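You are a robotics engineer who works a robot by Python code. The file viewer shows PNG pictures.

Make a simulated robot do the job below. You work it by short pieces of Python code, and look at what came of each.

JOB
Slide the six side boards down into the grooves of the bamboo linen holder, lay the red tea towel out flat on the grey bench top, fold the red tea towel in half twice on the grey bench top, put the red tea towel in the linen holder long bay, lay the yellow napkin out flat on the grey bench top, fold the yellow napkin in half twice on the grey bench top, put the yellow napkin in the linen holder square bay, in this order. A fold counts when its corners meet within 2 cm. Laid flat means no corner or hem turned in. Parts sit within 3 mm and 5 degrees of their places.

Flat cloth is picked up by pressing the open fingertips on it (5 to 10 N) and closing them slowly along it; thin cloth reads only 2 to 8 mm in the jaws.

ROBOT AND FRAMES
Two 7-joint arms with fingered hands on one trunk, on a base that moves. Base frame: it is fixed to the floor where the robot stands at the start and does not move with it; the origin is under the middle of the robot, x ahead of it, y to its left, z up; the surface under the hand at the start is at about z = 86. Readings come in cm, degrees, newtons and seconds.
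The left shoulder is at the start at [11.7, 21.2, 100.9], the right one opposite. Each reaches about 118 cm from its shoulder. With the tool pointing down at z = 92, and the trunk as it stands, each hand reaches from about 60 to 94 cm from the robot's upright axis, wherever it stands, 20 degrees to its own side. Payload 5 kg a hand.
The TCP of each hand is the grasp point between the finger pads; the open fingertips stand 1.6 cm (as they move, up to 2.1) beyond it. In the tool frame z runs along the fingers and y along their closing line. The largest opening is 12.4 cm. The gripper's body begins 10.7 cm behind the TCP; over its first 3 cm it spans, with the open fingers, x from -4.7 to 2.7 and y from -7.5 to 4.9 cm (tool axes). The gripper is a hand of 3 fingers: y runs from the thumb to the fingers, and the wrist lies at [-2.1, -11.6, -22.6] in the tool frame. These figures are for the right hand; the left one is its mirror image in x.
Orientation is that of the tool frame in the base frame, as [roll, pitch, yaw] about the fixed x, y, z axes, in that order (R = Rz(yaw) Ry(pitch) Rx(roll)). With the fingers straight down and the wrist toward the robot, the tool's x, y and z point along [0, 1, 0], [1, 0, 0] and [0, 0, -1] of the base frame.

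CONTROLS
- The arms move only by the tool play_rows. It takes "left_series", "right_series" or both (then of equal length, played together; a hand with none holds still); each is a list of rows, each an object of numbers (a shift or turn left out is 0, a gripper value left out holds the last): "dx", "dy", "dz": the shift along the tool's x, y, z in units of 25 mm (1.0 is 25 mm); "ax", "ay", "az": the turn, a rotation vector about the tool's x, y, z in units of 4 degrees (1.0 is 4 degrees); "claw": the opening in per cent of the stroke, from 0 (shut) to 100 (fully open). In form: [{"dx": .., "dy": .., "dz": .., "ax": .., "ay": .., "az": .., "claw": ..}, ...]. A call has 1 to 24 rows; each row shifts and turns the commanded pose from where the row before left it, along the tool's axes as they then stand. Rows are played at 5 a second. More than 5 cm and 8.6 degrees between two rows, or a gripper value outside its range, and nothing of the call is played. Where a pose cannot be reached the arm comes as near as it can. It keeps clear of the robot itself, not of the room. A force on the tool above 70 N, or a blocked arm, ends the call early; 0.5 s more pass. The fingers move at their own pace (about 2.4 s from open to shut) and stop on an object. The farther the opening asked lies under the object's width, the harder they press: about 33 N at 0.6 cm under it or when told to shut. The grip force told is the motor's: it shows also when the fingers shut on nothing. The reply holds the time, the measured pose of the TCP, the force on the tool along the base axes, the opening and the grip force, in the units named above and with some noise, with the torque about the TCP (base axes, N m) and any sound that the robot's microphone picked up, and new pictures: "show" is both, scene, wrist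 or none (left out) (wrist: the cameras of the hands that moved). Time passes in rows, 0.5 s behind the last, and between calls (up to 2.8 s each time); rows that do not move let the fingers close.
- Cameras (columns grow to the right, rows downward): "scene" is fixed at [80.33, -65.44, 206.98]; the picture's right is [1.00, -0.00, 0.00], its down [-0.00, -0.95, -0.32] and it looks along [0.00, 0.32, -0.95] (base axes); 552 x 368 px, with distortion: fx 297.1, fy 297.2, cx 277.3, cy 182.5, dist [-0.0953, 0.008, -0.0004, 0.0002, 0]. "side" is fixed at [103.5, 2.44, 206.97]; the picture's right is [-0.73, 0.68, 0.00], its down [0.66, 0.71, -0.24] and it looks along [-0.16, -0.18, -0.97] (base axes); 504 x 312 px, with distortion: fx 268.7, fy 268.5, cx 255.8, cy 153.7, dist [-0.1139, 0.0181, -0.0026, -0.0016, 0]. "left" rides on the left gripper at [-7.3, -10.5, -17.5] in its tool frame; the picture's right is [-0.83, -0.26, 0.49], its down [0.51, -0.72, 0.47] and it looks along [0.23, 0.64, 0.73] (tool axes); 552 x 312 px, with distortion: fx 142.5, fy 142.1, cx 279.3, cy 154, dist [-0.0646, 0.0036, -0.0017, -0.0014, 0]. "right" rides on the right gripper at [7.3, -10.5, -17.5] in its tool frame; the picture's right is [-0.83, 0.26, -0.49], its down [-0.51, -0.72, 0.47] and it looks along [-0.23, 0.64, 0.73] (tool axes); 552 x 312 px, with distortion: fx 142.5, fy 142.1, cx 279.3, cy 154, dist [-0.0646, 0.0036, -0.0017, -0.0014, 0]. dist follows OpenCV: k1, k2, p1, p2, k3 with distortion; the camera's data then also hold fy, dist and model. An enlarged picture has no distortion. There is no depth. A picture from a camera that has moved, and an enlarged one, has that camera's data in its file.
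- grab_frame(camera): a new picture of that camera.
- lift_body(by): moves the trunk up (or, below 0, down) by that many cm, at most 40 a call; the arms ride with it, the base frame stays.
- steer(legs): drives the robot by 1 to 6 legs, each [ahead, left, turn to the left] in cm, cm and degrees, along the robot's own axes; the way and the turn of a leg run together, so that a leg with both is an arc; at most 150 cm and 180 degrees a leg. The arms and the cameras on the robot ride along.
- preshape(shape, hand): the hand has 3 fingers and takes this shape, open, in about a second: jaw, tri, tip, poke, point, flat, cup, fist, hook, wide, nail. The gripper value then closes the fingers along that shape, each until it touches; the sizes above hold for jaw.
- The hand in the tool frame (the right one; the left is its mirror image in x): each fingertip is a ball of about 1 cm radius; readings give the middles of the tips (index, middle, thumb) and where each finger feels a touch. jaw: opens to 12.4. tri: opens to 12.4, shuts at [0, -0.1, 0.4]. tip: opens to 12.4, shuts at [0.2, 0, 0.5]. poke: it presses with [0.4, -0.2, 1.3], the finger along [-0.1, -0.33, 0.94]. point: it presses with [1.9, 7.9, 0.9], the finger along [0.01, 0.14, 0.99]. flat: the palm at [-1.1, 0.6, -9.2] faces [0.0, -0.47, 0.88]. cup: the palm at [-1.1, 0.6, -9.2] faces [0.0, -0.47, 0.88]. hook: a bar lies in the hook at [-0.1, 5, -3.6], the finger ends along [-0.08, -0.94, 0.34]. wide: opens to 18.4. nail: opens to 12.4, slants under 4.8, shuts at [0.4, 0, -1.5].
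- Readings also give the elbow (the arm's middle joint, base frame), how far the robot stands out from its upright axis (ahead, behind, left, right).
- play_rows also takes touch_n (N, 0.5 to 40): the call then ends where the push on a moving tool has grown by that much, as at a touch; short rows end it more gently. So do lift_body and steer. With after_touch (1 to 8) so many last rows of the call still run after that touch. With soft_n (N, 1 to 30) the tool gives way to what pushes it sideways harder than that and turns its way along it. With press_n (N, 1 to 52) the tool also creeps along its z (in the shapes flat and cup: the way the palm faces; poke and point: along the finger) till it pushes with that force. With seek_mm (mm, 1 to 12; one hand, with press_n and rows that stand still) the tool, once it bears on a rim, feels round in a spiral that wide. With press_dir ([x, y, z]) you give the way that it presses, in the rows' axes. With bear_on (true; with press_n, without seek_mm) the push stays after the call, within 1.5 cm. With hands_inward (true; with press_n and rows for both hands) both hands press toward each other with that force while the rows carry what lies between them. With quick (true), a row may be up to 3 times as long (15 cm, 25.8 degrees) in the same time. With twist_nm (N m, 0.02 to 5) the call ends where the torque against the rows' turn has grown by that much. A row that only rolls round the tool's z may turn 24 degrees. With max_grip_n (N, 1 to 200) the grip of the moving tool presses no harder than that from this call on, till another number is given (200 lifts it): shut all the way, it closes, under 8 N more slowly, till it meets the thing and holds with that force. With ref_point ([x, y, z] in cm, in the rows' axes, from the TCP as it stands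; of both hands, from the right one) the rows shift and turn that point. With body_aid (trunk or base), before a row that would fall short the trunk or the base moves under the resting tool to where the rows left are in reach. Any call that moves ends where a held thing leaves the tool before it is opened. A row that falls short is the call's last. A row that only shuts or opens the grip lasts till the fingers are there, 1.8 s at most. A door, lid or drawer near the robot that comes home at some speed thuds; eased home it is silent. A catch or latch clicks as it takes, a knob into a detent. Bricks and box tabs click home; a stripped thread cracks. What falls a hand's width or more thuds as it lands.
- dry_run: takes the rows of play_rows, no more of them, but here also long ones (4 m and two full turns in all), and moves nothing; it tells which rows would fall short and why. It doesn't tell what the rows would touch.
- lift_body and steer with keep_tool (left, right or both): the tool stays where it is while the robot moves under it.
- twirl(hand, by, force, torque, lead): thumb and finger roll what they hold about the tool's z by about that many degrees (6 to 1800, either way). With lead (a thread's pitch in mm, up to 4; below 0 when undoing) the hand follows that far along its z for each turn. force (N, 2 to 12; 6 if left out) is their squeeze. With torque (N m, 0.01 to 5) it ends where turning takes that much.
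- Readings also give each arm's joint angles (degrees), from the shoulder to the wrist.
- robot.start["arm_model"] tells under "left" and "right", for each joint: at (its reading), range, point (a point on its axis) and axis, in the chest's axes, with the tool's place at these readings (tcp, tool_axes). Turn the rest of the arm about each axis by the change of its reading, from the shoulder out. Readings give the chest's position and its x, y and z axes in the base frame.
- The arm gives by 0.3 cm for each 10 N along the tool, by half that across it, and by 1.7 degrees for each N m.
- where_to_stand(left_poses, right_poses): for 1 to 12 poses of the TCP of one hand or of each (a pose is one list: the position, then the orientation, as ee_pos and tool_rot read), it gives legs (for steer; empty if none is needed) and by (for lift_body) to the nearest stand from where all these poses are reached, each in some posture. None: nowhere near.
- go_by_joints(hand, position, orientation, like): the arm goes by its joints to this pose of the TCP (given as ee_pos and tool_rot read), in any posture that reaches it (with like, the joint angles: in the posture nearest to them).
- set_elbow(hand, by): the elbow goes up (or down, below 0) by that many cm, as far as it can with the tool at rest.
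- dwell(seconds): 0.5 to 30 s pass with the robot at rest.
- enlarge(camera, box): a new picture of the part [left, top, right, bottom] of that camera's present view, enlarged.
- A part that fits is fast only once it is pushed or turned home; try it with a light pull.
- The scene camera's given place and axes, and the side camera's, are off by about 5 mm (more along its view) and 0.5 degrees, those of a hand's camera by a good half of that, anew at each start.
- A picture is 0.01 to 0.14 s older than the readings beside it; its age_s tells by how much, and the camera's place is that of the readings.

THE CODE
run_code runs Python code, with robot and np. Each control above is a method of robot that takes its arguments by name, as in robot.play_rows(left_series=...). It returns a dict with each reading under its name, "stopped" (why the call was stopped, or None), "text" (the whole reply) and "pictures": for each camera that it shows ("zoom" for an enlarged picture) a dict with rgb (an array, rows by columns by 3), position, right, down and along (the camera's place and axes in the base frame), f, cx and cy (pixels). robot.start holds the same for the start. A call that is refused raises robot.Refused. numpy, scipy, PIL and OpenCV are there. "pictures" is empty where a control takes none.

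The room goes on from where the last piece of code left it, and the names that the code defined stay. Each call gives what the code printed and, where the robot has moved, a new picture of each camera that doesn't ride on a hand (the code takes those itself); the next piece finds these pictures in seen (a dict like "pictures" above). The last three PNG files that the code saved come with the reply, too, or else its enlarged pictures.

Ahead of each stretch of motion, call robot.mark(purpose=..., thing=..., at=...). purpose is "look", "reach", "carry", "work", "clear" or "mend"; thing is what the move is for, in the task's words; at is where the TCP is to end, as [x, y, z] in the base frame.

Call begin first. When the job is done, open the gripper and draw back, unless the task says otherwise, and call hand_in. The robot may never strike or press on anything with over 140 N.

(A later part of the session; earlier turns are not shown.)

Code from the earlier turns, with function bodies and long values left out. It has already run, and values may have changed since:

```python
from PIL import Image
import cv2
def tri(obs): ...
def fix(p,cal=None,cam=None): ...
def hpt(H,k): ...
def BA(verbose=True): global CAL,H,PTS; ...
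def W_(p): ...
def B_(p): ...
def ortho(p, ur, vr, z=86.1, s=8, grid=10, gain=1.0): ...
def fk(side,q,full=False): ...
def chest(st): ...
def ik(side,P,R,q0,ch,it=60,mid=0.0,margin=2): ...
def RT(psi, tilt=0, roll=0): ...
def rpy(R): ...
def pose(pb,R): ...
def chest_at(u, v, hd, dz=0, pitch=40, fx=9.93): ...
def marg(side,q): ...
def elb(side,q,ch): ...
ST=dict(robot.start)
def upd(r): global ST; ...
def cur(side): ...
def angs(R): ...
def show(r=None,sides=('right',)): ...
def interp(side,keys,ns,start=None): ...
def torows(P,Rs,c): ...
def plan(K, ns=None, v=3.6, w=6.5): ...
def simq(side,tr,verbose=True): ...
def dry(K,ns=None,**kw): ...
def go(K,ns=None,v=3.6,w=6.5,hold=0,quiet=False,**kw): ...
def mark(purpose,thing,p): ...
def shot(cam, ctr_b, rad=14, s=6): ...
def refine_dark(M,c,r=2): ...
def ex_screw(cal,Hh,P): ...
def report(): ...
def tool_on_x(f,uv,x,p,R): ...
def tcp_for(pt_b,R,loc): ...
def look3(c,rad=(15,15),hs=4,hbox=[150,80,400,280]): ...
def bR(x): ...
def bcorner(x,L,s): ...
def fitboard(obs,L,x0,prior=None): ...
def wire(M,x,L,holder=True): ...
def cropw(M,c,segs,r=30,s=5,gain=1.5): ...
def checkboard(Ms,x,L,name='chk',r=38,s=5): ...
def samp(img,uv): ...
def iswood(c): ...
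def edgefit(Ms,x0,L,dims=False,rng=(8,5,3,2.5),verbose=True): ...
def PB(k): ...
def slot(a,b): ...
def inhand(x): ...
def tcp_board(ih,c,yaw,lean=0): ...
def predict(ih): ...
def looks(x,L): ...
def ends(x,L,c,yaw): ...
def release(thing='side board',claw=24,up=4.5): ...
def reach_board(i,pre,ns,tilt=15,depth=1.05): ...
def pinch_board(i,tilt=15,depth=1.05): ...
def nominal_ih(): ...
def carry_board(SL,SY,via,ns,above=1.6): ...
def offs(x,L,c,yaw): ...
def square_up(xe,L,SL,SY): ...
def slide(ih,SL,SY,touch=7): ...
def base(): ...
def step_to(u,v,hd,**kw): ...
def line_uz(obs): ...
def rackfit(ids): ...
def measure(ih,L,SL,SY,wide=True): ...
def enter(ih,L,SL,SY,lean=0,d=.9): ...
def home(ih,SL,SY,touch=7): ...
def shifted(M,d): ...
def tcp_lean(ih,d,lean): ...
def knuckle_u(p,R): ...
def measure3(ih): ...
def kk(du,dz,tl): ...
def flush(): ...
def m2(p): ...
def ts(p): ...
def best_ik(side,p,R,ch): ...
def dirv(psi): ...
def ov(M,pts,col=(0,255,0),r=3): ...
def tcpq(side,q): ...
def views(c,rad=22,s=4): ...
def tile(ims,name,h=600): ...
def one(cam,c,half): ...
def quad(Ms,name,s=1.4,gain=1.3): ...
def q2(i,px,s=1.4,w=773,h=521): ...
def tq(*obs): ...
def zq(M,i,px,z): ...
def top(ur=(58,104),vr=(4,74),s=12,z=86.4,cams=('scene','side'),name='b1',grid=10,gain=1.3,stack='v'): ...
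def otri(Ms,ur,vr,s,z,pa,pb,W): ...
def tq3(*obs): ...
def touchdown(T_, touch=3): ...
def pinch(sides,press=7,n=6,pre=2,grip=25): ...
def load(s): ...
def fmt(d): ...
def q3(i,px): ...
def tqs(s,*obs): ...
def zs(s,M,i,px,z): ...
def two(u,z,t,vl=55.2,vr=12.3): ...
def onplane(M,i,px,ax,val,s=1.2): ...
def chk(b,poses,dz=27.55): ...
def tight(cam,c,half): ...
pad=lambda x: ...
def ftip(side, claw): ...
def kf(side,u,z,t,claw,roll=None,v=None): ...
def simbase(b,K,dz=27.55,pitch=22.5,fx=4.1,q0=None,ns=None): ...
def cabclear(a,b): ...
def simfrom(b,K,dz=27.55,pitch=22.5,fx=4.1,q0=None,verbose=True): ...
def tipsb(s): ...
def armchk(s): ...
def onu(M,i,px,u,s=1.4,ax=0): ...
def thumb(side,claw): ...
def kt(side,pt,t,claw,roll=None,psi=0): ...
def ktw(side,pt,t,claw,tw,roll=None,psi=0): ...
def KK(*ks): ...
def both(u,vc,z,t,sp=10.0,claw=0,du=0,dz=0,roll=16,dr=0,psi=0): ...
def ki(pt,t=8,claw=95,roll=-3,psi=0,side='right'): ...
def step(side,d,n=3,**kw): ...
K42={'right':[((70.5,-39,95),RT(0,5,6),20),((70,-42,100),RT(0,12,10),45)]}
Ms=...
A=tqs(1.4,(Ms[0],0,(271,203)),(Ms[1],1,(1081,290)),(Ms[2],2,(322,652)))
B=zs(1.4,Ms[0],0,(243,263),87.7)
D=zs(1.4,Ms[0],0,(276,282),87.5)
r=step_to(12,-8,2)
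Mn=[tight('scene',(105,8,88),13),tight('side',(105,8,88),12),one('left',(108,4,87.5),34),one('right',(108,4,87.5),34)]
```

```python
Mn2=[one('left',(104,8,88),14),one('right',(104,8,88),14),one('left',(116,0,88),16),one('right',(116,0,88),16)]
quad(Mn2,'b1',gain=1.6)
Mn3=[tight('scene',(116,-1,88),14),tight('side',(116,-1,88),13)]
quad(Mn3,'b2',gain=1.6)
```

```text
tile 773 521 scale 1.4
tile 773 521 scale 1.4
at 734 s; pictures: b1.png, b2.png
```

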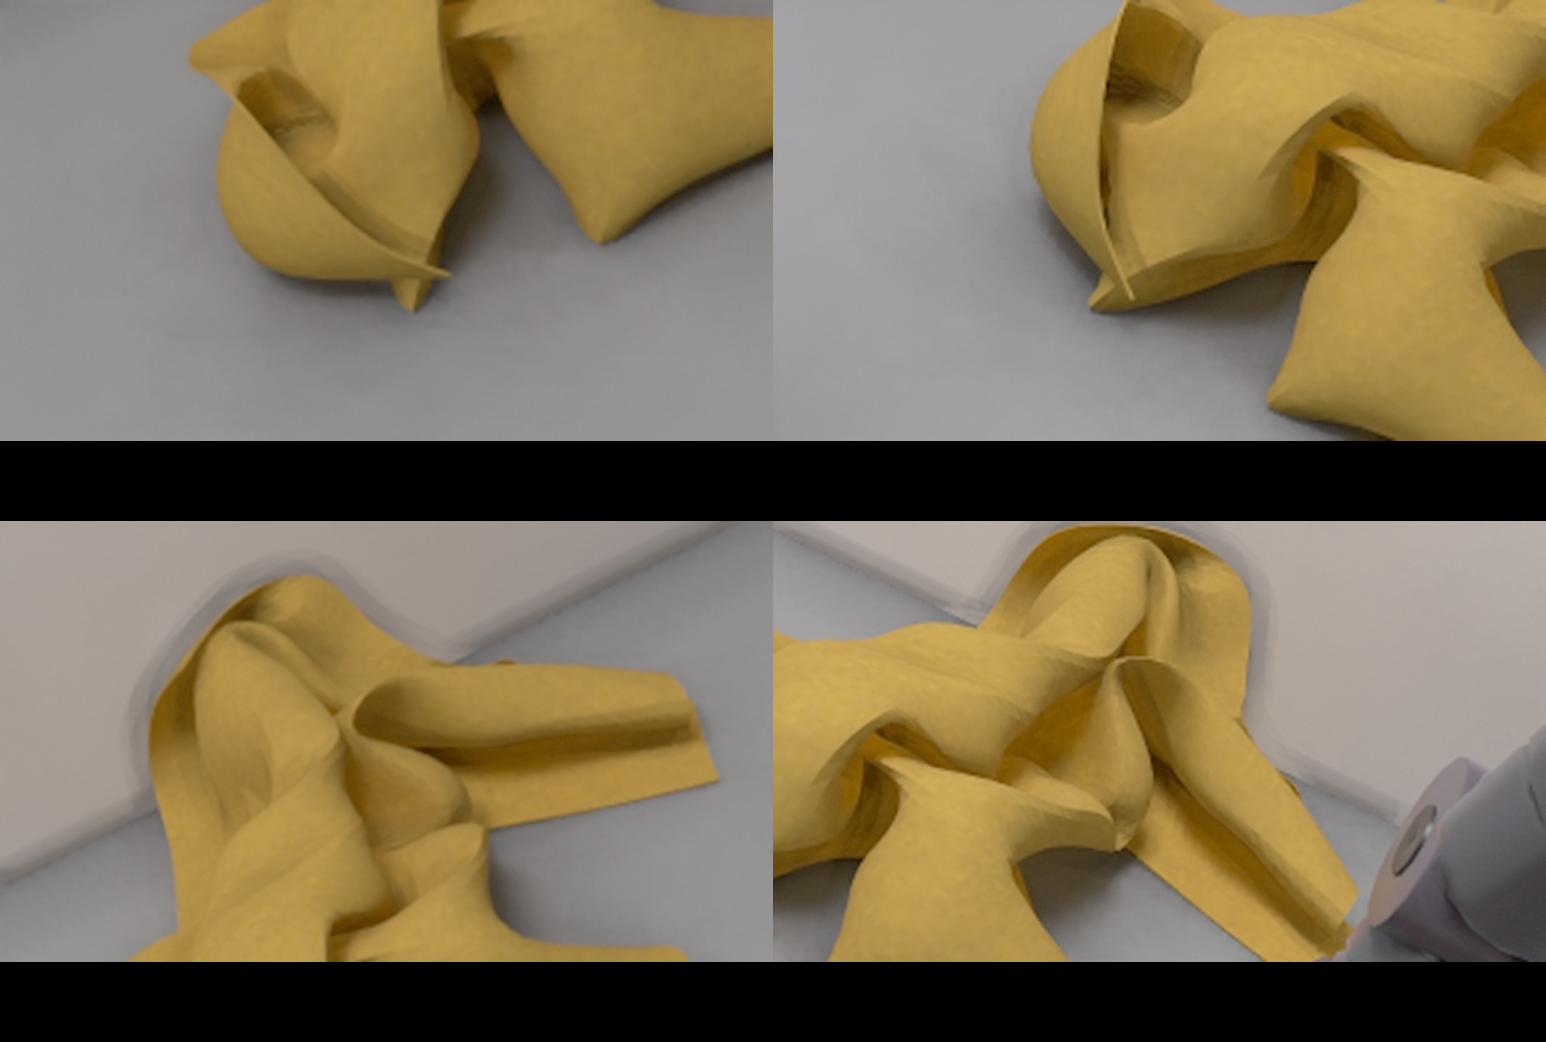

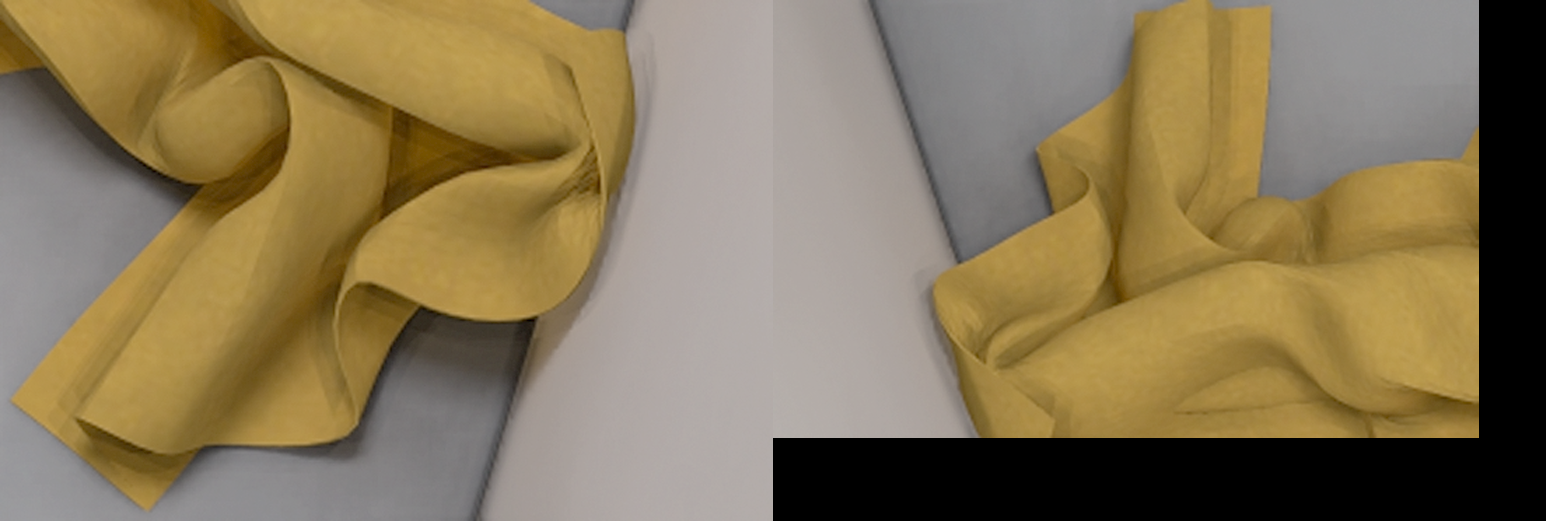

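```python
print('C2',tqs(1.4,(Mn[0],0,(220,221)),(Mn[1],1,(1244,188)),(Mn2[0],0,(452,273)),(Mn2[1],1,(1131,298))))
print('top kink',tqs(1.4,(Mn[0],0,(445,120)),(Mn[1],1,(1113,293)),(Mn2[0],0,(238,103)),(Mn2[1],1,(1122,15))))
print('low point',tqs(1.4,(Mn2[0],0,(413,311)),(Mn2[1],1,(1092,310))))
print('near pt',tqs(1.4,(Mn2[0],0,(603,243)),(Mn2[1],1,(1270,405))))
print('C1',tqs(1.4,(Mn3[0],0,(570,65)),(Mn3[1],1,(1055,415))))
print('C3',tqs(1.4,(Mn3[0],0,(12,401)),(Mn3[1],1,(1270,6)),(Mn2[2],2,(719,779))))
# upper hem curve of C2 by epipolar matching
def curve(M1,i1,pts1,M2,i2,pts2,s=1.4):
    P2=np.array(pts2,float); t=np.linspace(0,len(P2)-1,200); Q=np.c_[np.interp(t,range(len(P2)),P2[:,0]),np.interp(t,range(len(P2)),P2[:,1])]
    for p in pts1:
        r=[tqs(s,(M1,i1,p),(M2,i2,q)) for q in Q[::2]]; 
        e=[tri([(fix(M1),q2(i1,p,s,773,521)),(fix(M2),q2(i2,q,s,773,521))])[1][0] for q in Q[::2]]; k=int(np.argmin(e)); print(p,r[k][0].round(2),round(e[k],3))
curve(Mn2[0],0,[(400,255),(350,222),(300,172),(260,127)],Mn[0],0,[(220,221),(245,175),(290,132),(350,112),(410,108),(445,120)])
```

```text
C2 (array([101.8 ,   7.52,  87.55]), array([0.06, 0.03, 0.15, 0.16]))
top kink (array([105.43,  10.01,  91.31]), array([0.14, 0.17, 0.2 , 0.28]))
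low point (array([102.04,   8.41,  86.67]), array([0.04, 0.04]))
near pt (array([101.4 ,   4.32,  86.85]), array([0.03, 0.03]))
C1 (array([118.81,   3.85,  90.9 ]), array([0.16, 0.16]))
C3 (array([110.17,  -6.72,  86.25]), array([0.01, 0.04, 0.04]))
(400, 255) [101.96   8.23  88.53] 0.01
(350, 222) [102.38   8.88  89.61] 0.013
(300, 172) [103.12   9.35  90.8 ] 0.003
(260, 127) [104.04   9.68  91.59] 0.01
at 734 s; pictures: none, as the robot has not moved
```

```python
import scipy.ndimage as ndi
def sweep(Ml,ur,vr,zs_,s=12,win=5):
    Fs=[fix(M) for M in Ml]; best=None; cost=[]
    for z in zs_:
        ims=[]
        for F in Fs:
            g=ortho(F,ur,vr,z,s,0).astype(np.float32)[...,:2].mean(2); g=np.log(g+5)
            g=g-ndi.gaussian_filter(g,win*1.5); g=g/np.sqrt(ndi.gaussian_filter(g*g,win)+1e-4); ims.append(g)
        c=np.mean([ndi.gaussian_filter(ims[i]*ims[j],win) for i in range(len(ims)) for j in range(i)],axis=0); cost.append(c)
    cost=np.array(cost); return np.array(zs_)[cost.argmax(0)],cost.max(0)
Mq=[shot('scene',(105,7,88),7,6),shot('side',(105,7,88),7,6),Mn2[0],Mn2[1]]
ur,vr=(100,110),(2,13)
Z,C=sweep(Mq[:3],ur,vr,np.arange(86,93.1,.2),s=16,win=5)
np.set_printoptions(linewidth=200,suppress=True)
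print('v   ',np.arange(12.5,2,-1.0))
for i in range(8,Z.shape[0],8): print('%.1f'%(ur[1]-i/16),np.where(C[i,8::16]>.35,Z[i,8::16],0).round(1))
im=cv2.applyColorMap(((Z-86)/7*255).astype(np.uint8),cv2.COLORMAP_JET)[...,::-1]*(C>.3)[...,None]
o=ortho(fix(Mq[0]),ur,vr,89,16,1,1.3); o2=ortho(fix(Mq[1]),ur,vr,89,16,1,1.3)
Image.fromarray(cv2.resize(np.hstack([im,o,o2]).astype(np.uint8),None,fx=2.8,fy=2.8)).save('b1.png')
```

```text
v    [12.5 11.5 10.5  9.5  8.5  7.5  6.5  5.5  4.5  3.5  2.5]
109.5 [ 0.   0.  89.8 88.6  0.  87.2  0.  86.4  0.   0.   0. ]
109.0 [ 0.   0.  90.  90.2  0.  90.8  0.  86.   0.   0.   0. ]
108.5 [ 0.   0.   0.   0.   0.  91.   0.   0.   0.  86.6  0. ]
108.0 [ 0.   0.   0.   0.   0.   0.   0.  90.2  0.   0.  86.4]
107.5 [ 0.   0.   0.   0.   0.  91.   0.  86.8  0.   0.  86.2]
107.0 [ 0.   0.   0.   0.  91.  91.2 86.   0.   0.   0.   0. ]
106.5 [ 0.   0.   0.  91.2 91.2 89.  86.   0.   0.  90.2  0. ]
106.0 [ 0.  86.6 86.  91.4 91.  89.4  0.   0.   0.  86.   0. ]
105.5 [ 0.  87.   0.  91.4 91.  90.6  0.   0.  91.4  0.   0. ]
105.0 [ 0.  87.2  0.  91.6 91.4 90.6  0.  91.8  0.   0.   0. ]
104.5 [ 0.   0.  90.2 91.8 92.2 90.8 90.8 91.8 90.8 90.6  0. ]
104.0 [88.4  0.  90.  91.4 92.  91.2 91.2 91.4 90.8 91.  91. ]
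103.5 [88.6  0.  87.6 91.   0.  91.6 90.6 89.4 88.2 91.4 91.2]
103.0 [87.   0.   0.  90.4  0.  88.  88.4  0.  88.  86.8  0. ]
102.5 [ 0.  88.6  0.  87.6  0.  87.8 88.4  0.  87.2 87.  87.2]
102.0 [ 0.   0.   0.   0.   0.   0.   0.  86.6 91.4 86.8 87.2]
101.5 [ 0.   0.   0.   0.  86.2  0.   0.  88.6  0.  87.  87.2]
101.0 [ 0.   0.   0.  90.4 86.2 86.2 88.4  0.   0.   0.  87.2]
100.5 [ 0.   0.   0.  88.8 86.8 92.  88.6 86.  87.  86.  86.8]
at 734 s; pictures: b1.png
```

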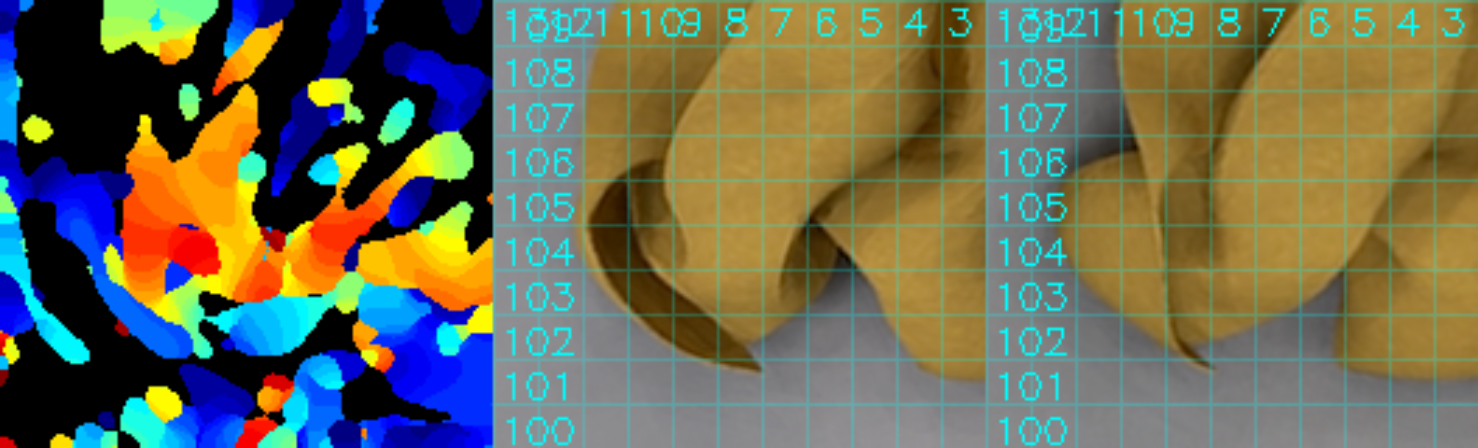

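```python
Rg=RT(-33,0,25); Pg=np.array([102.15,9.75,89.7]); zg=B_(Rg[:,2])
for nm,l in [('idx',(.8,2.23,.5)),('mid',(-1.6,2.23,.5)),('th',(0,-2.3,.3))]: print(nm,(Pg+B_(Rg@np.array(l))).round(1))
K50={'right':[((93,3,101),RT(-18,6,18),30),(Pg-zg*5.5,Rg,20),(Pg,Rg,20)],
     'left':[((82,29,106.5),RT(-12,16,-14),50),((79,38,106),RT(-22,22,-18),50),((78,40,106),RT(-25,24,-20),50)]}
dry(K50,[5,5,4])
b=tuple(np.round(base(),1).tolist())
for u,t in [(84,30),(84,45),(78,45)]:
    simfrom(b,{'right':K50['right']+[((100,11,106),RT(-25,10,20),0),((92,13,122),RT(-10,25,15),0),((u,14,131),RT(0,t,10),0)]})
```

```text
idx [104.5   9.3  89.6]
mid [103.3   7.5  88.6]
th [100.3  11.1  89.4]
ns [5 5 4]
right sim: max err 0.00 min margin 22 elbow zmin 95 end q [ 75.   2. -54.  71.   6. -78.  93.] elbow [ 57.77 -26.66 101.56]
left sim: max err 0.00 min margin 23 elbow zmin 98 end q [ 33.  56.  11.  98. 100. -66. -24.] elbow [ 23.96  52.94 103.68]
every row is in reach
left fingertips at the last pose, as now bent (base frame): [[89.1, 5.7, 107.4], [91.1, 7.0, 106.7], [84.4, 11.7, 103.9]]
right fingertips at the last pose, as now bent (base frame): [[101.7, -30.3, 89.6], [99.9, -31.6, 88.6], [96.6, -24.6, 89.3]]
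(12.1, -8.7, 1.8) right start [ 82.  -6. 100.] err 0.00 marg 19 cab 72 [116.  12. -74. 108.  30. -96.  86.] [ 66. -35. 133.]
(12.1, -8.7, 1.8) right start [ 82.  -6. 100.] err 0.00 marg 19 cab 72 [111.  12. -76. 113.  10. -96.  85.] [ 66. -35. 128.]
(12.1, -8.7, 1.8) right start [ 82.  -6. 100.] err 0.00 marg 11 cab 70 [ 113.   11.  -78.  120.   12. -104.   88.] [ 66. -34. 130.]
at 734 s; pictures: scene, side
```

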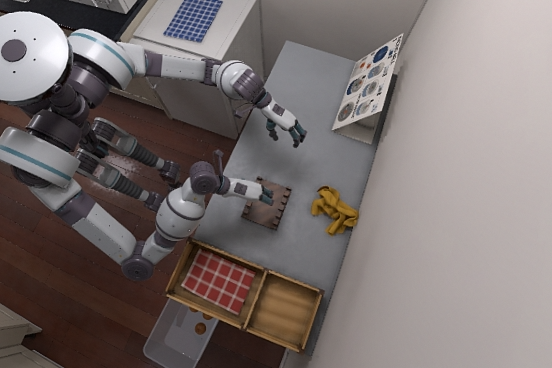

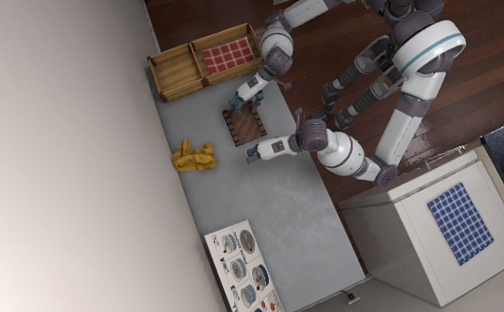

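```python
def holdclear(E):
    lo=np.array([61,-53,0]); hi=np.array([117,-28.5,94.2]); d1=np.linalg.norm(np.maximum(np.maximum(lo-E,E-hi),0))
    lo=np.array([60.6,-53,80]); hi=np.array([121,81,86.2]); d2=np.linalg.norm(np.maximum(np.maximum(lo-E,E-hi),0)); return min(d1,d2)
tr,rows,ns=plan(K50,[5,5,4]); o=simq('right',tr['right'])
print([(e[2:].round(0).tolist(),round(holdclear(e[2:]),1)) for e in o[::2]])
```

```text
right sim: max err 0.00 min margin 22 elbow zmin 95 end q [ 75.   2. -54.  71.   6. -78.  93.] elbow [ 57.77 -26.66 101.56]
[([49.0, -45.0, 95.0], np.float64(12.0)), ([52.0, -42.0, 97.0], np.float64(9.5)), ([55.0, -36.0, 99.0], np.float64(7.4)), ([57.0, -33.0, 100.0], np.float64(7.4)), ([57.0, -30.0, 101.0], np.float64(7.6)), ([58.0, -28.0, 101.0], np.float64(7.9)), ([58.0, -27.0, 101.0], np.float64(8.1)), ([58.0, -27.0, 102.0], np.float64(8.2))]
at 734 s; pictures: none, as the robot has not moved
```

```python
mark('reach','yellow napkin',Pg)
r=upd(robot.set_elbow(hand='right',by=12)); print(r['stopped'],B_(ST['right_elbow']))
tr,rows,ns=plan(K50,[5,5,4]); o=simq('right',tr['right']); print([round(holdclear(e[2:]),1) for e in o])
Ka={s:K50[s][:2] for s in K50}
r=go(Ka,ns=[5,5])
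Mn2=[one('right',(103,9,89),24),one('left',(103,9,89),18),tight('scene',(103,9,89),12),tight('side',(103,9,89),11)]
quad(Mn2,'b1',gain=1.6)
```

```text
None [ 54.13 -51.95 105.79]
right sim: max err 0.00 min margin 23 elbow zmin 106 end q [ 82.   6. -65.  71.  15. -77. 101.] elbow [ 60.39 -29.38 105.51]
[np.float64(13.8), np.float64(13.6), np.float64(13.2), np.float64(13.2), np.float64(13.5), np.float64(13.9), np.float64(14.0), np.float64(13.8), np.float64(13.4), np.float64(12.9), np.float64(12.6), np.float64(12.3), np.float64(11.9), np.float64(11.5), np.float64(11.3)]
  | left joints allow a turn about the tool's z of: [160.0, -170.0]
  | right joints allow a turn about the tool's z of: [100.0, -80.0]
right t 738.3 p [100.95   7.91  94.82] psi/tilt/roll [-32.7  -0.   24.8] F [ 0.07 -0.19  0.2 ] T [0.01 0.03 0.  ] w 2.56 gf 0.0
   tips [[0.88, 2.26, 0.45], [-1.63, 2.24, 0.51], [-0.08, -2.28, 0.3]] q [79.8, 6.8, -58.1, 77.9, 13.5, -83.1, 96.2] elbow [ 59.98 -30.56 104.63]
left t 738.3 p [ 79.02  38.07 106.08] psi/tilt/roll [-22.15  22.09 -17.96] F [ 0.36  0.46 -0.6 ] T [-0.   -0.04 -0.01] w 6.24 gf 0.0
   tips [[-0.84, 4.07, 0.45], [1.59, 4.01, 0.48], [-0.05, -4.15, 0.37]] q [36.9, 47.3, 14.1, 102.1, 85.6, -72.7, -16.1] elbow [26.94 49.09 99.02]
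tile 773 521 scale 1.4
at 738 s; pictures: scene, side, b1.png
```

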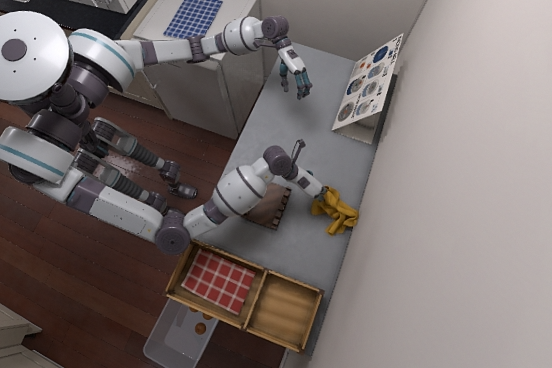

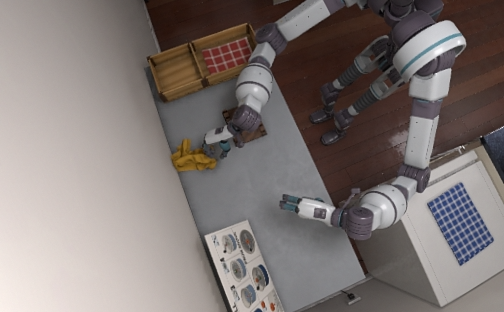

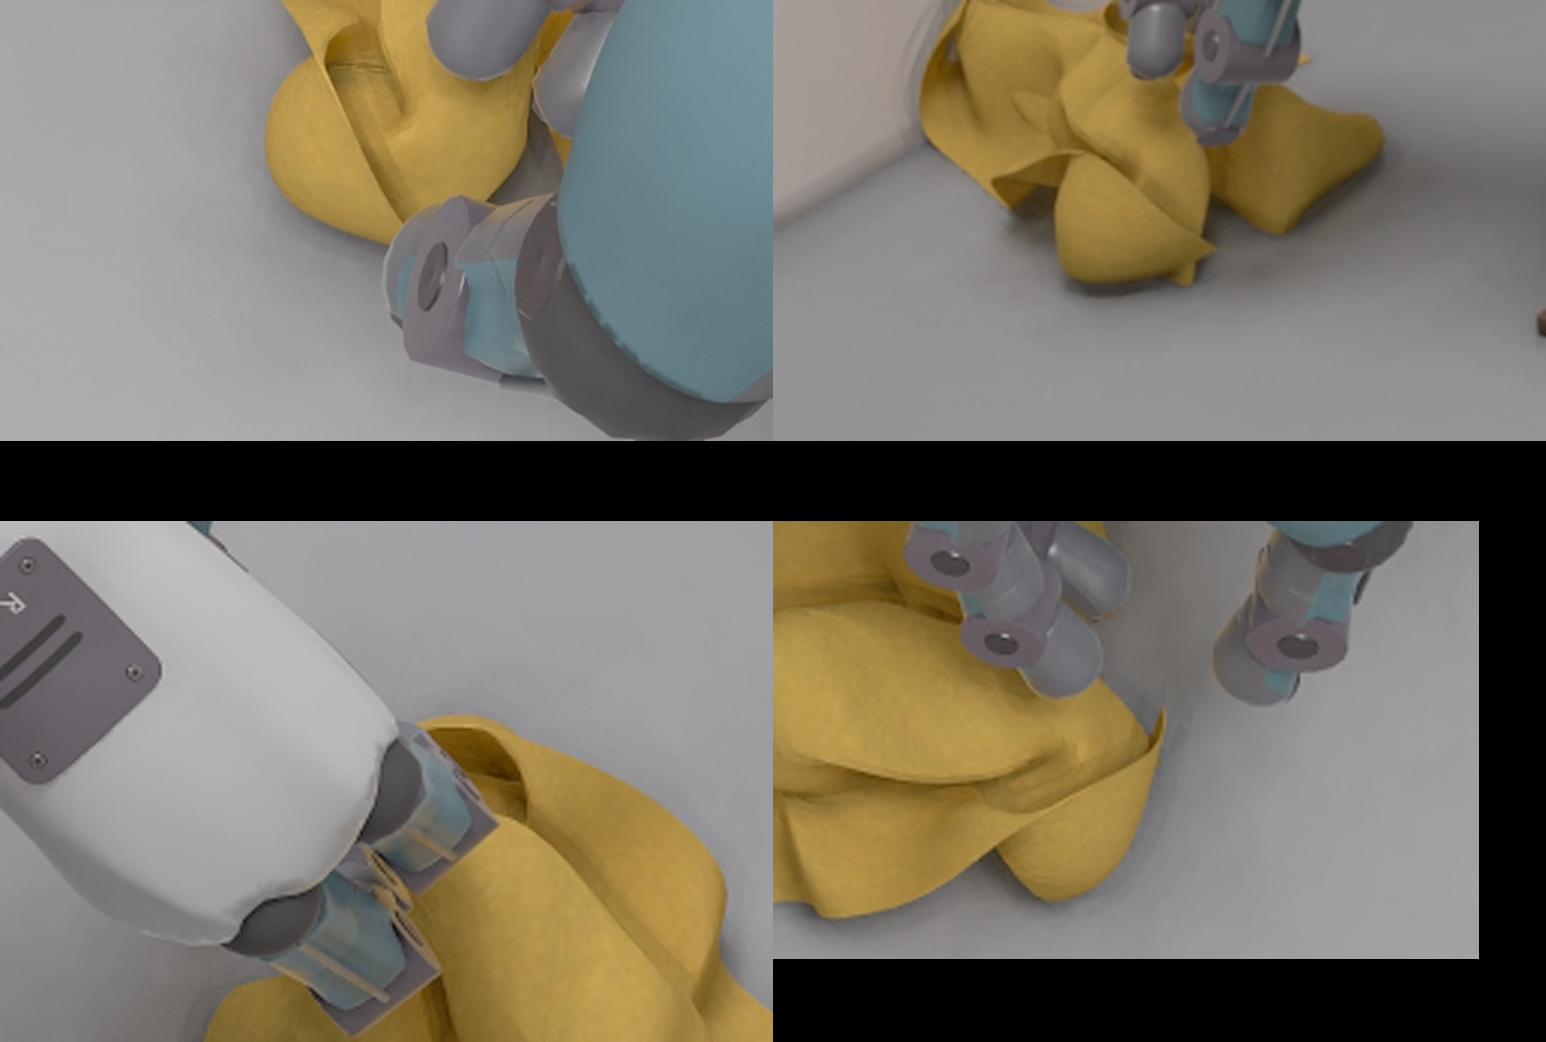

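```python
r=go({'right':[(Pg,Rg,20)]},ns=[5],quiet=True); print(B_(ST['right_elbow']),B_(ST['right_force']))
Mn2=[one('right',(103,9,89),24),one('left',(103,9,89),14),tight('scene',(103,9,89),12),tight('side',(103,9,89),9)]
quad(Mn2,'b1',gain=1.6)
```

```text
[ 59.31 -28.26 103.66] [-0.15 -0.17  0.  ]
tile 773 521 scale 1.4
at 740 s; pictures: scene, side, b1.png
```

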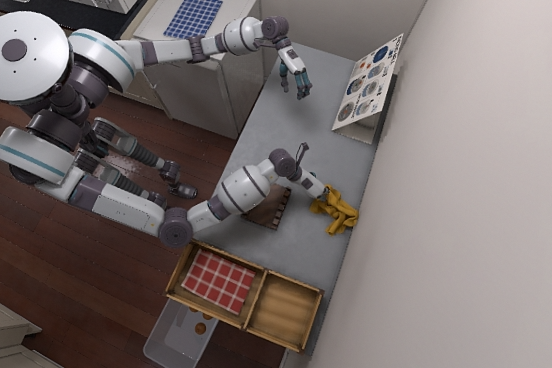

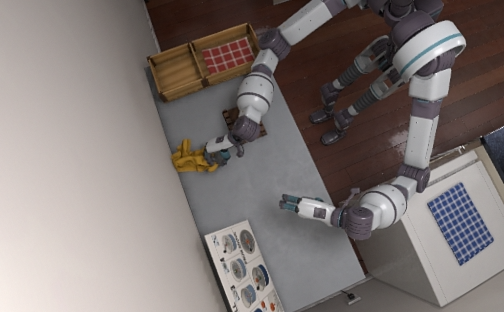

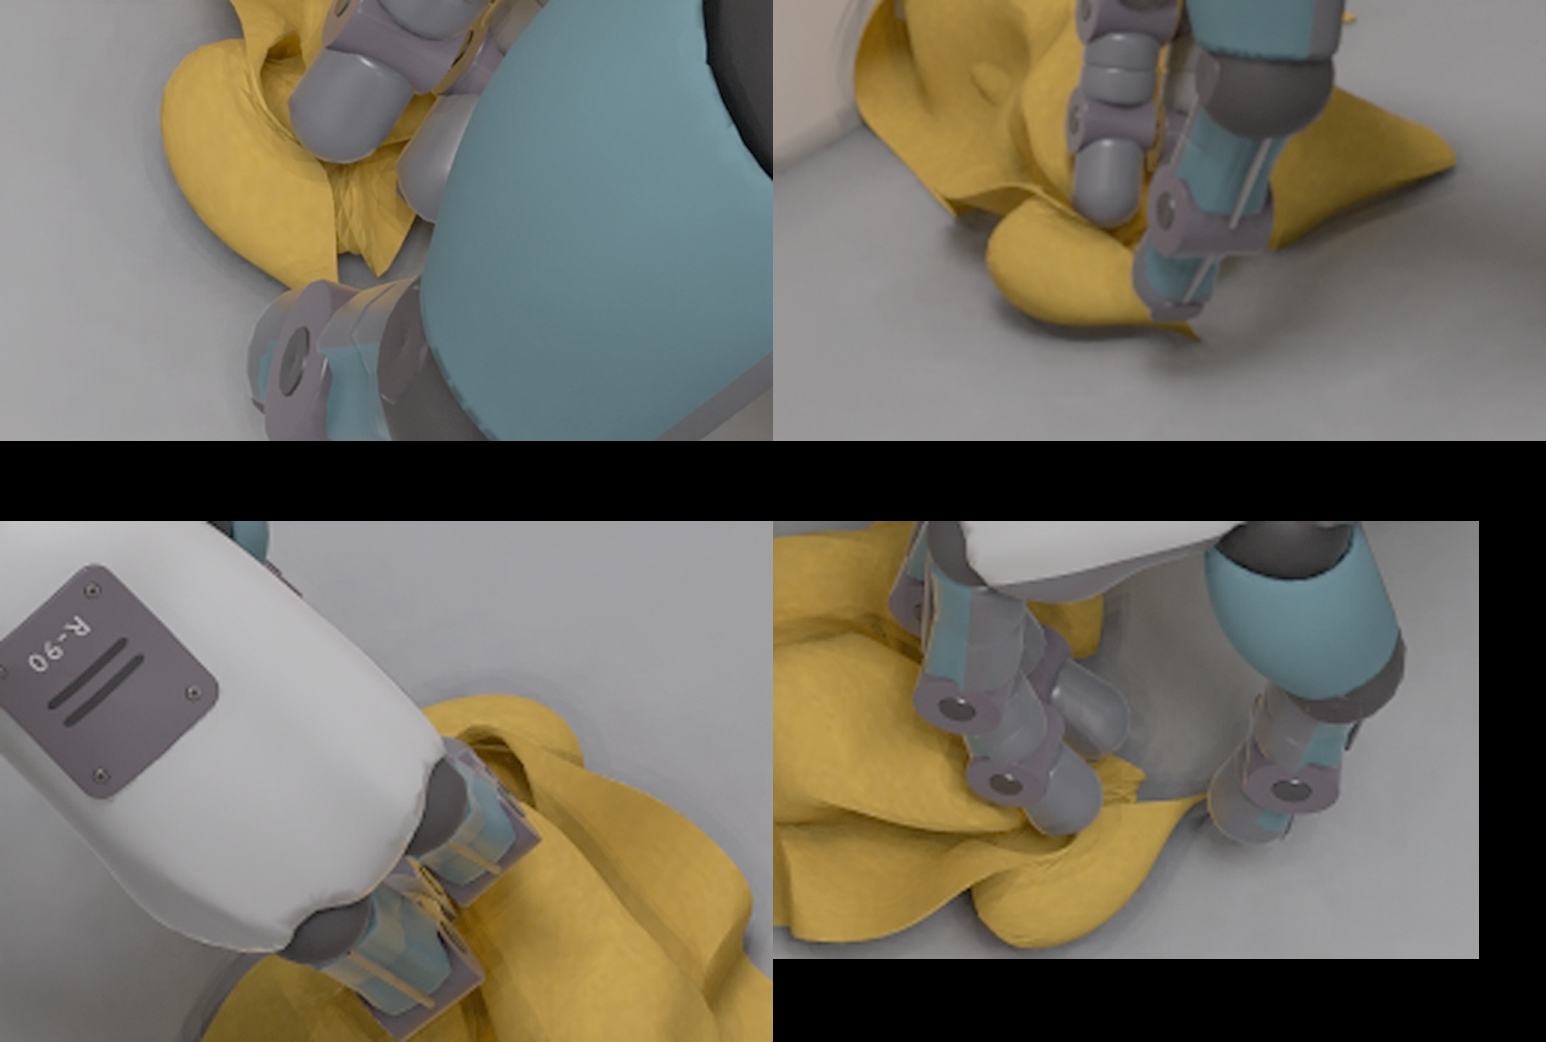

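```python
print('tip',tqs(1.4,(Mn2[1],1,(1200,340)),(Mn2[3],3,(1210,795))))
curve(Mn2[0],0,[(337,270),(335,230),(330,185),(310,155),(270,110),(250,60)],Mn2[3],3,[(1210,795),(1170,800),(1135,802),(1105,812),(1070,845),(1020,852),(985,865)])
print('inner tip',tqs(1.4,(Mn2[0],0,(380,275)),(Mn2[3],3,(1146,775))))
curve(Mn2[0],0,[(270,275),(215,235),(175,170)],Mn2[3],3,[(1210,795),(1170,830),(1140,880),(1100,925),(1040,947),(990,925)])
print(tipsb('right').round(2))
```

```text
tip (array([101.32,   9.72,  86.08]), array([0.03, 0.03]))
(337, 270) [102.05  10.28  89.16] 0.001
(335, 230) [102.62  10.16  89.46] 0.0
(330, 185) [103.66   9.92  89.12] 0.019
(310, 155) [106.47   9.19  85.5 ] 0.0
(270, 110) [101.51  11.85  95.29] 0.001
(250, 60) [101.45  12.17  96.54] 0.0
inner tip (array([102.56,   9.08,  87.41]), array([0.06, 0.06]))
(270, 275) [107.71   9.41  77.75] 0.006
(215, 235) [105.59  11.47  84.67] 0.002
(175, 170) [104.88  12.41  88.76] 0.001
[[104.68   9.34  89.66]
 [103.44   7.47  88.53]
 [100.37  11.04  89.38]]
at 740 s; pictures: none, as the robot has not moved
```

```python
R2=RT(-42,0,10)
K51={'right':[ki((104.6,8.5,89.7),t=0,claw=22,roll=20,psi=-37),ki((104.3,8.7,87.9),t=0,claw=24,roll=10,psi=-42),((102.25,10.55,88.15),R2,0)]}
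print([k[0].round(2) for k in K51['right']])
r=go(K51,ns=[2,3,6],hold=2,max_grip_n=15,quiet=True); print(r['stopped'],B_(ST['right_force']),ST['right_grip_width'],ST['right_finger_force'],B_(ST['right_elbow']))
mark('carry','yellow napkin',(84,14,131))
r=go({'right':[((101.5,11.2,95),RT(-38,2,12),0)]},ns=[4])
Mn2=[one('right',(102,11,93),30),one('left',(102,11,92),20),tight('scene',(103,10,92),16),tight('side',(103,10,92),12)]
quad(Mn2,'b1',gain=1.6)
```

```text
Traceback (most recent call last):
  File "code275", line 4, in <module>
    print([k[0].round(2) for k in K51['right']])
           ^^^^^^^^^^
AttributeError: 'tuple' object has no attribute 'round'. Did you mean: 'count'?
at 740 s; pictures: none, as the robot has not moved
```

```python
r=go(K51,ns=[2,3,6],hold=2,max_grip_n=15,quiet=True); print(r['stopped'],B_(ST['right_force']),ST['right_grip_width'],ST['right_finger_force'],B_(ST['right_elbow']))
mark('carry','yellow napkin',(84,14,131))
r=go({'right':[((101.5,11.2,95),RT(-38,2,12),0)]},ns=[4])
Mn2=[one('right',(102,11,93),30),one('left',(102,11,92),20),tight('scene',(103,10,92),16),tight('side',(103,10,92),12)]
quad(Mn2,'b1',gain=1.6)
```

```text
None [-0.13  0.06  0.3 ] 0.2 14.6 [ 63.15 -21.42 112.84]
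  | right joints allow a turn about the tool's z of: [50.0, -150.0]
right t 745.0 p [101.6   11.26  94.91] psi/tilt/roll [-37.92   2.06  11.61] F [ 0.29 -0.21 -0.5 ] T [0.   0.   0.01] w 0.0 gf 15.1
   tips [[0.84, 0.77, 0.5], [-1.53, 0.37, 0.29], [-0.12, -0.8, 0.28]] q [97.7, 0.0, -81.9, 62.2, 32.7, -87.8, 105.5] elbow [ 64.86 -24.2  117.04]
tile 773 521 scale 1.4
at 745 s; pictures: scene, side, b1.png
```

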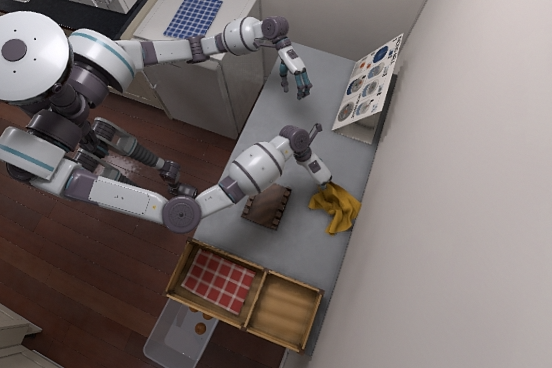

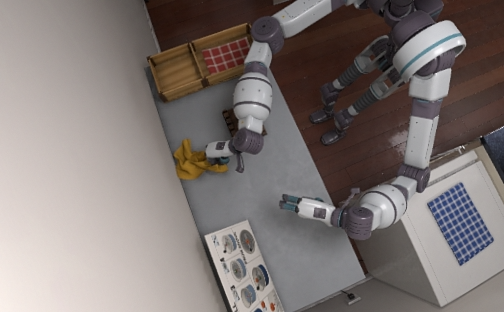

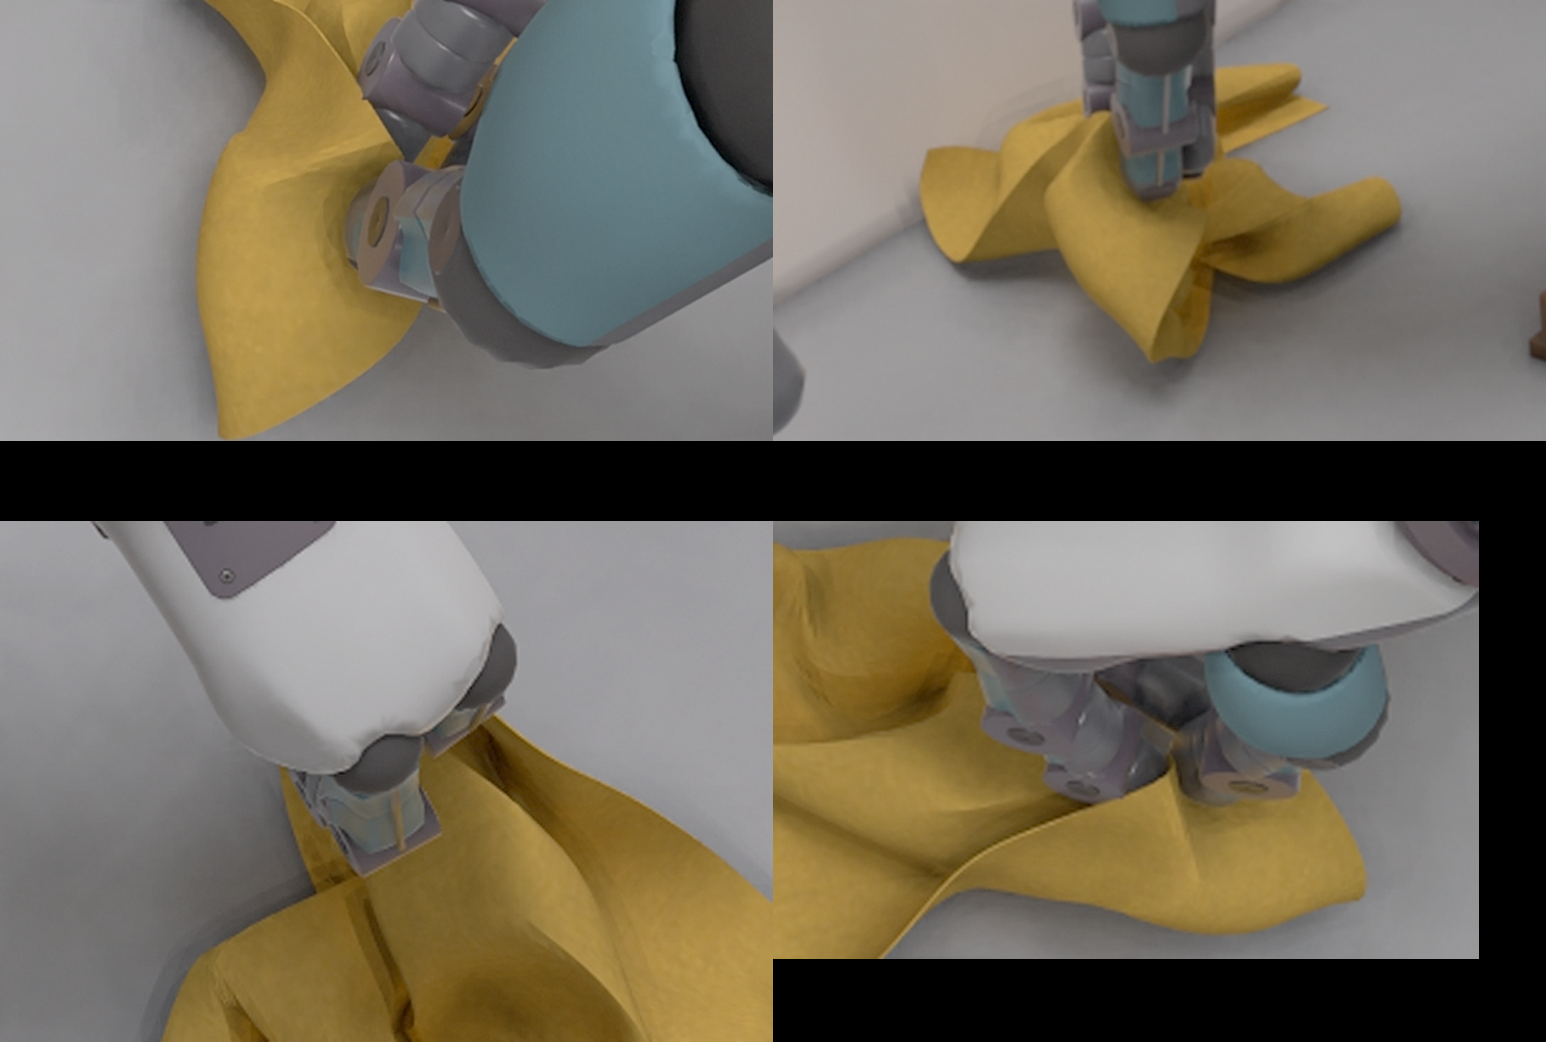

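```python
K52={'right':[((100,12,106),RT(-32,6,14),0),((93,14,121),RT(-18,14,18),0),((84,15,132),RT(-5,22,20),0)]}
tr,rows,ns=plan(K52,[5,6,6]); simq('right',tr['right']); print(robot.dry_run(right_series=rows['right'])['text'][:60])
r=go(K52,ns=[5,6,6],hold=2)
Mn2=[one('left',(84,15,108),85),one('right',(84,15,115),90),tight('scene',(84,15,105),40),tight('side',(84,15,105),36)]
quad(Mn2,'b1',gain=1.5)
```

```text
right sim: max err 0.00 min margin 23 elbow zmin 117 end q [123.  15. -79. 105.  42. -88.  98.] elbow [ 65.05 -36.5  137.85]
every row is in reach
right fingertips at the last pose, as 
  | right joints allow a turn about the tool's z of: [90.0, -250.0]
right t 752.2 p [ 83.91  14.7  132.01] psi/tilt/roll [-5.01 21.84 19.99] F [-0.11  0.28  0.1 ] T [-0.02 -0.02  0.03] w 0.0 gf 15.1
   tips [[0.84, 0.77, 0.5], [-1.53, 0.37, 0.29], [-0.14, -0.8, 0.18]] q [117.3, 13.7, -72.6, 106.0, 38.5, -92.0, 93.6] elbow [ 65.99 -35.67 133.4 ]
tile 773 521 scale 1.4
at 752 s; pictures: scene, side, b1.png
```

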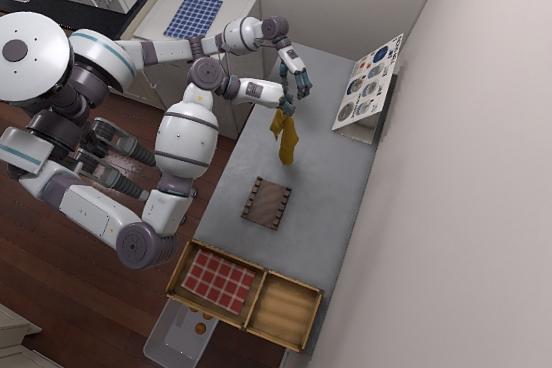

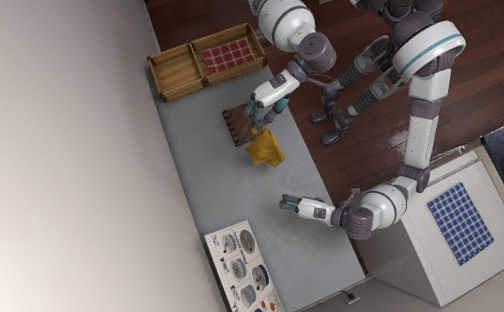

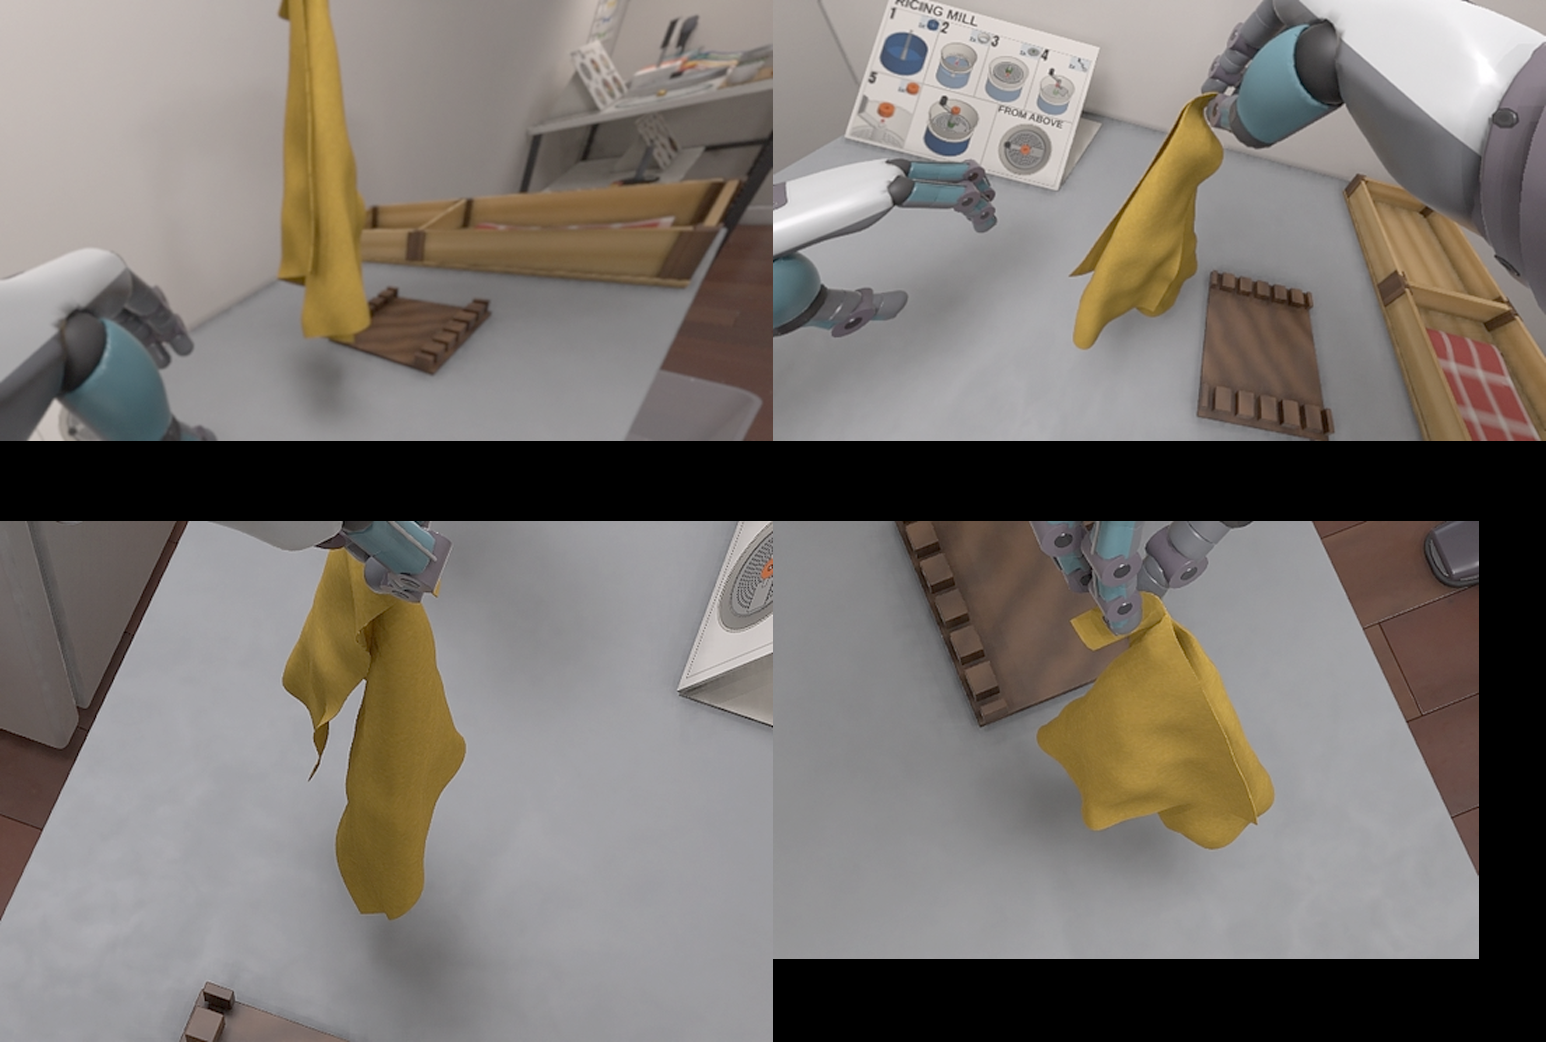

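```python
c=tqs(1.4,(Mn2[1],1,(1070,277)),(Mn2[3],3,(1256,824))); print(c, tqs(1.4,(Mn2[0],0,(303,283)),(Mn2[1],1,(1070,277)),(Mn2[3],3,(1256,824))))
c=c[0]
Mn3=[one('left',c+(0,0,2),30),one('right',c+(0,0,2),30),tight('scene',c,16),tight('side',c,14)]
quad(Mn3,'b1',gain=1.5)
g=cur('right')[0]+(0,0,-2)
Mn4=[one('left',g,26),one('right',g,36),tight('scene',g,18),tight('side',g,16)]
quad(Mn4,'b2',gain=1.5)
```

```text
(array([ 78.83,  23.79, 109.52]), array([0.05, 0.05])) (array([ 78.96,  23.91, 108.69]), array([0.28, 0.13, 0.37]))
tile 773 521 scale 1.4
tile 773 521 scale 1.4
at 757 s; pictures: b1.png, b2.png
```

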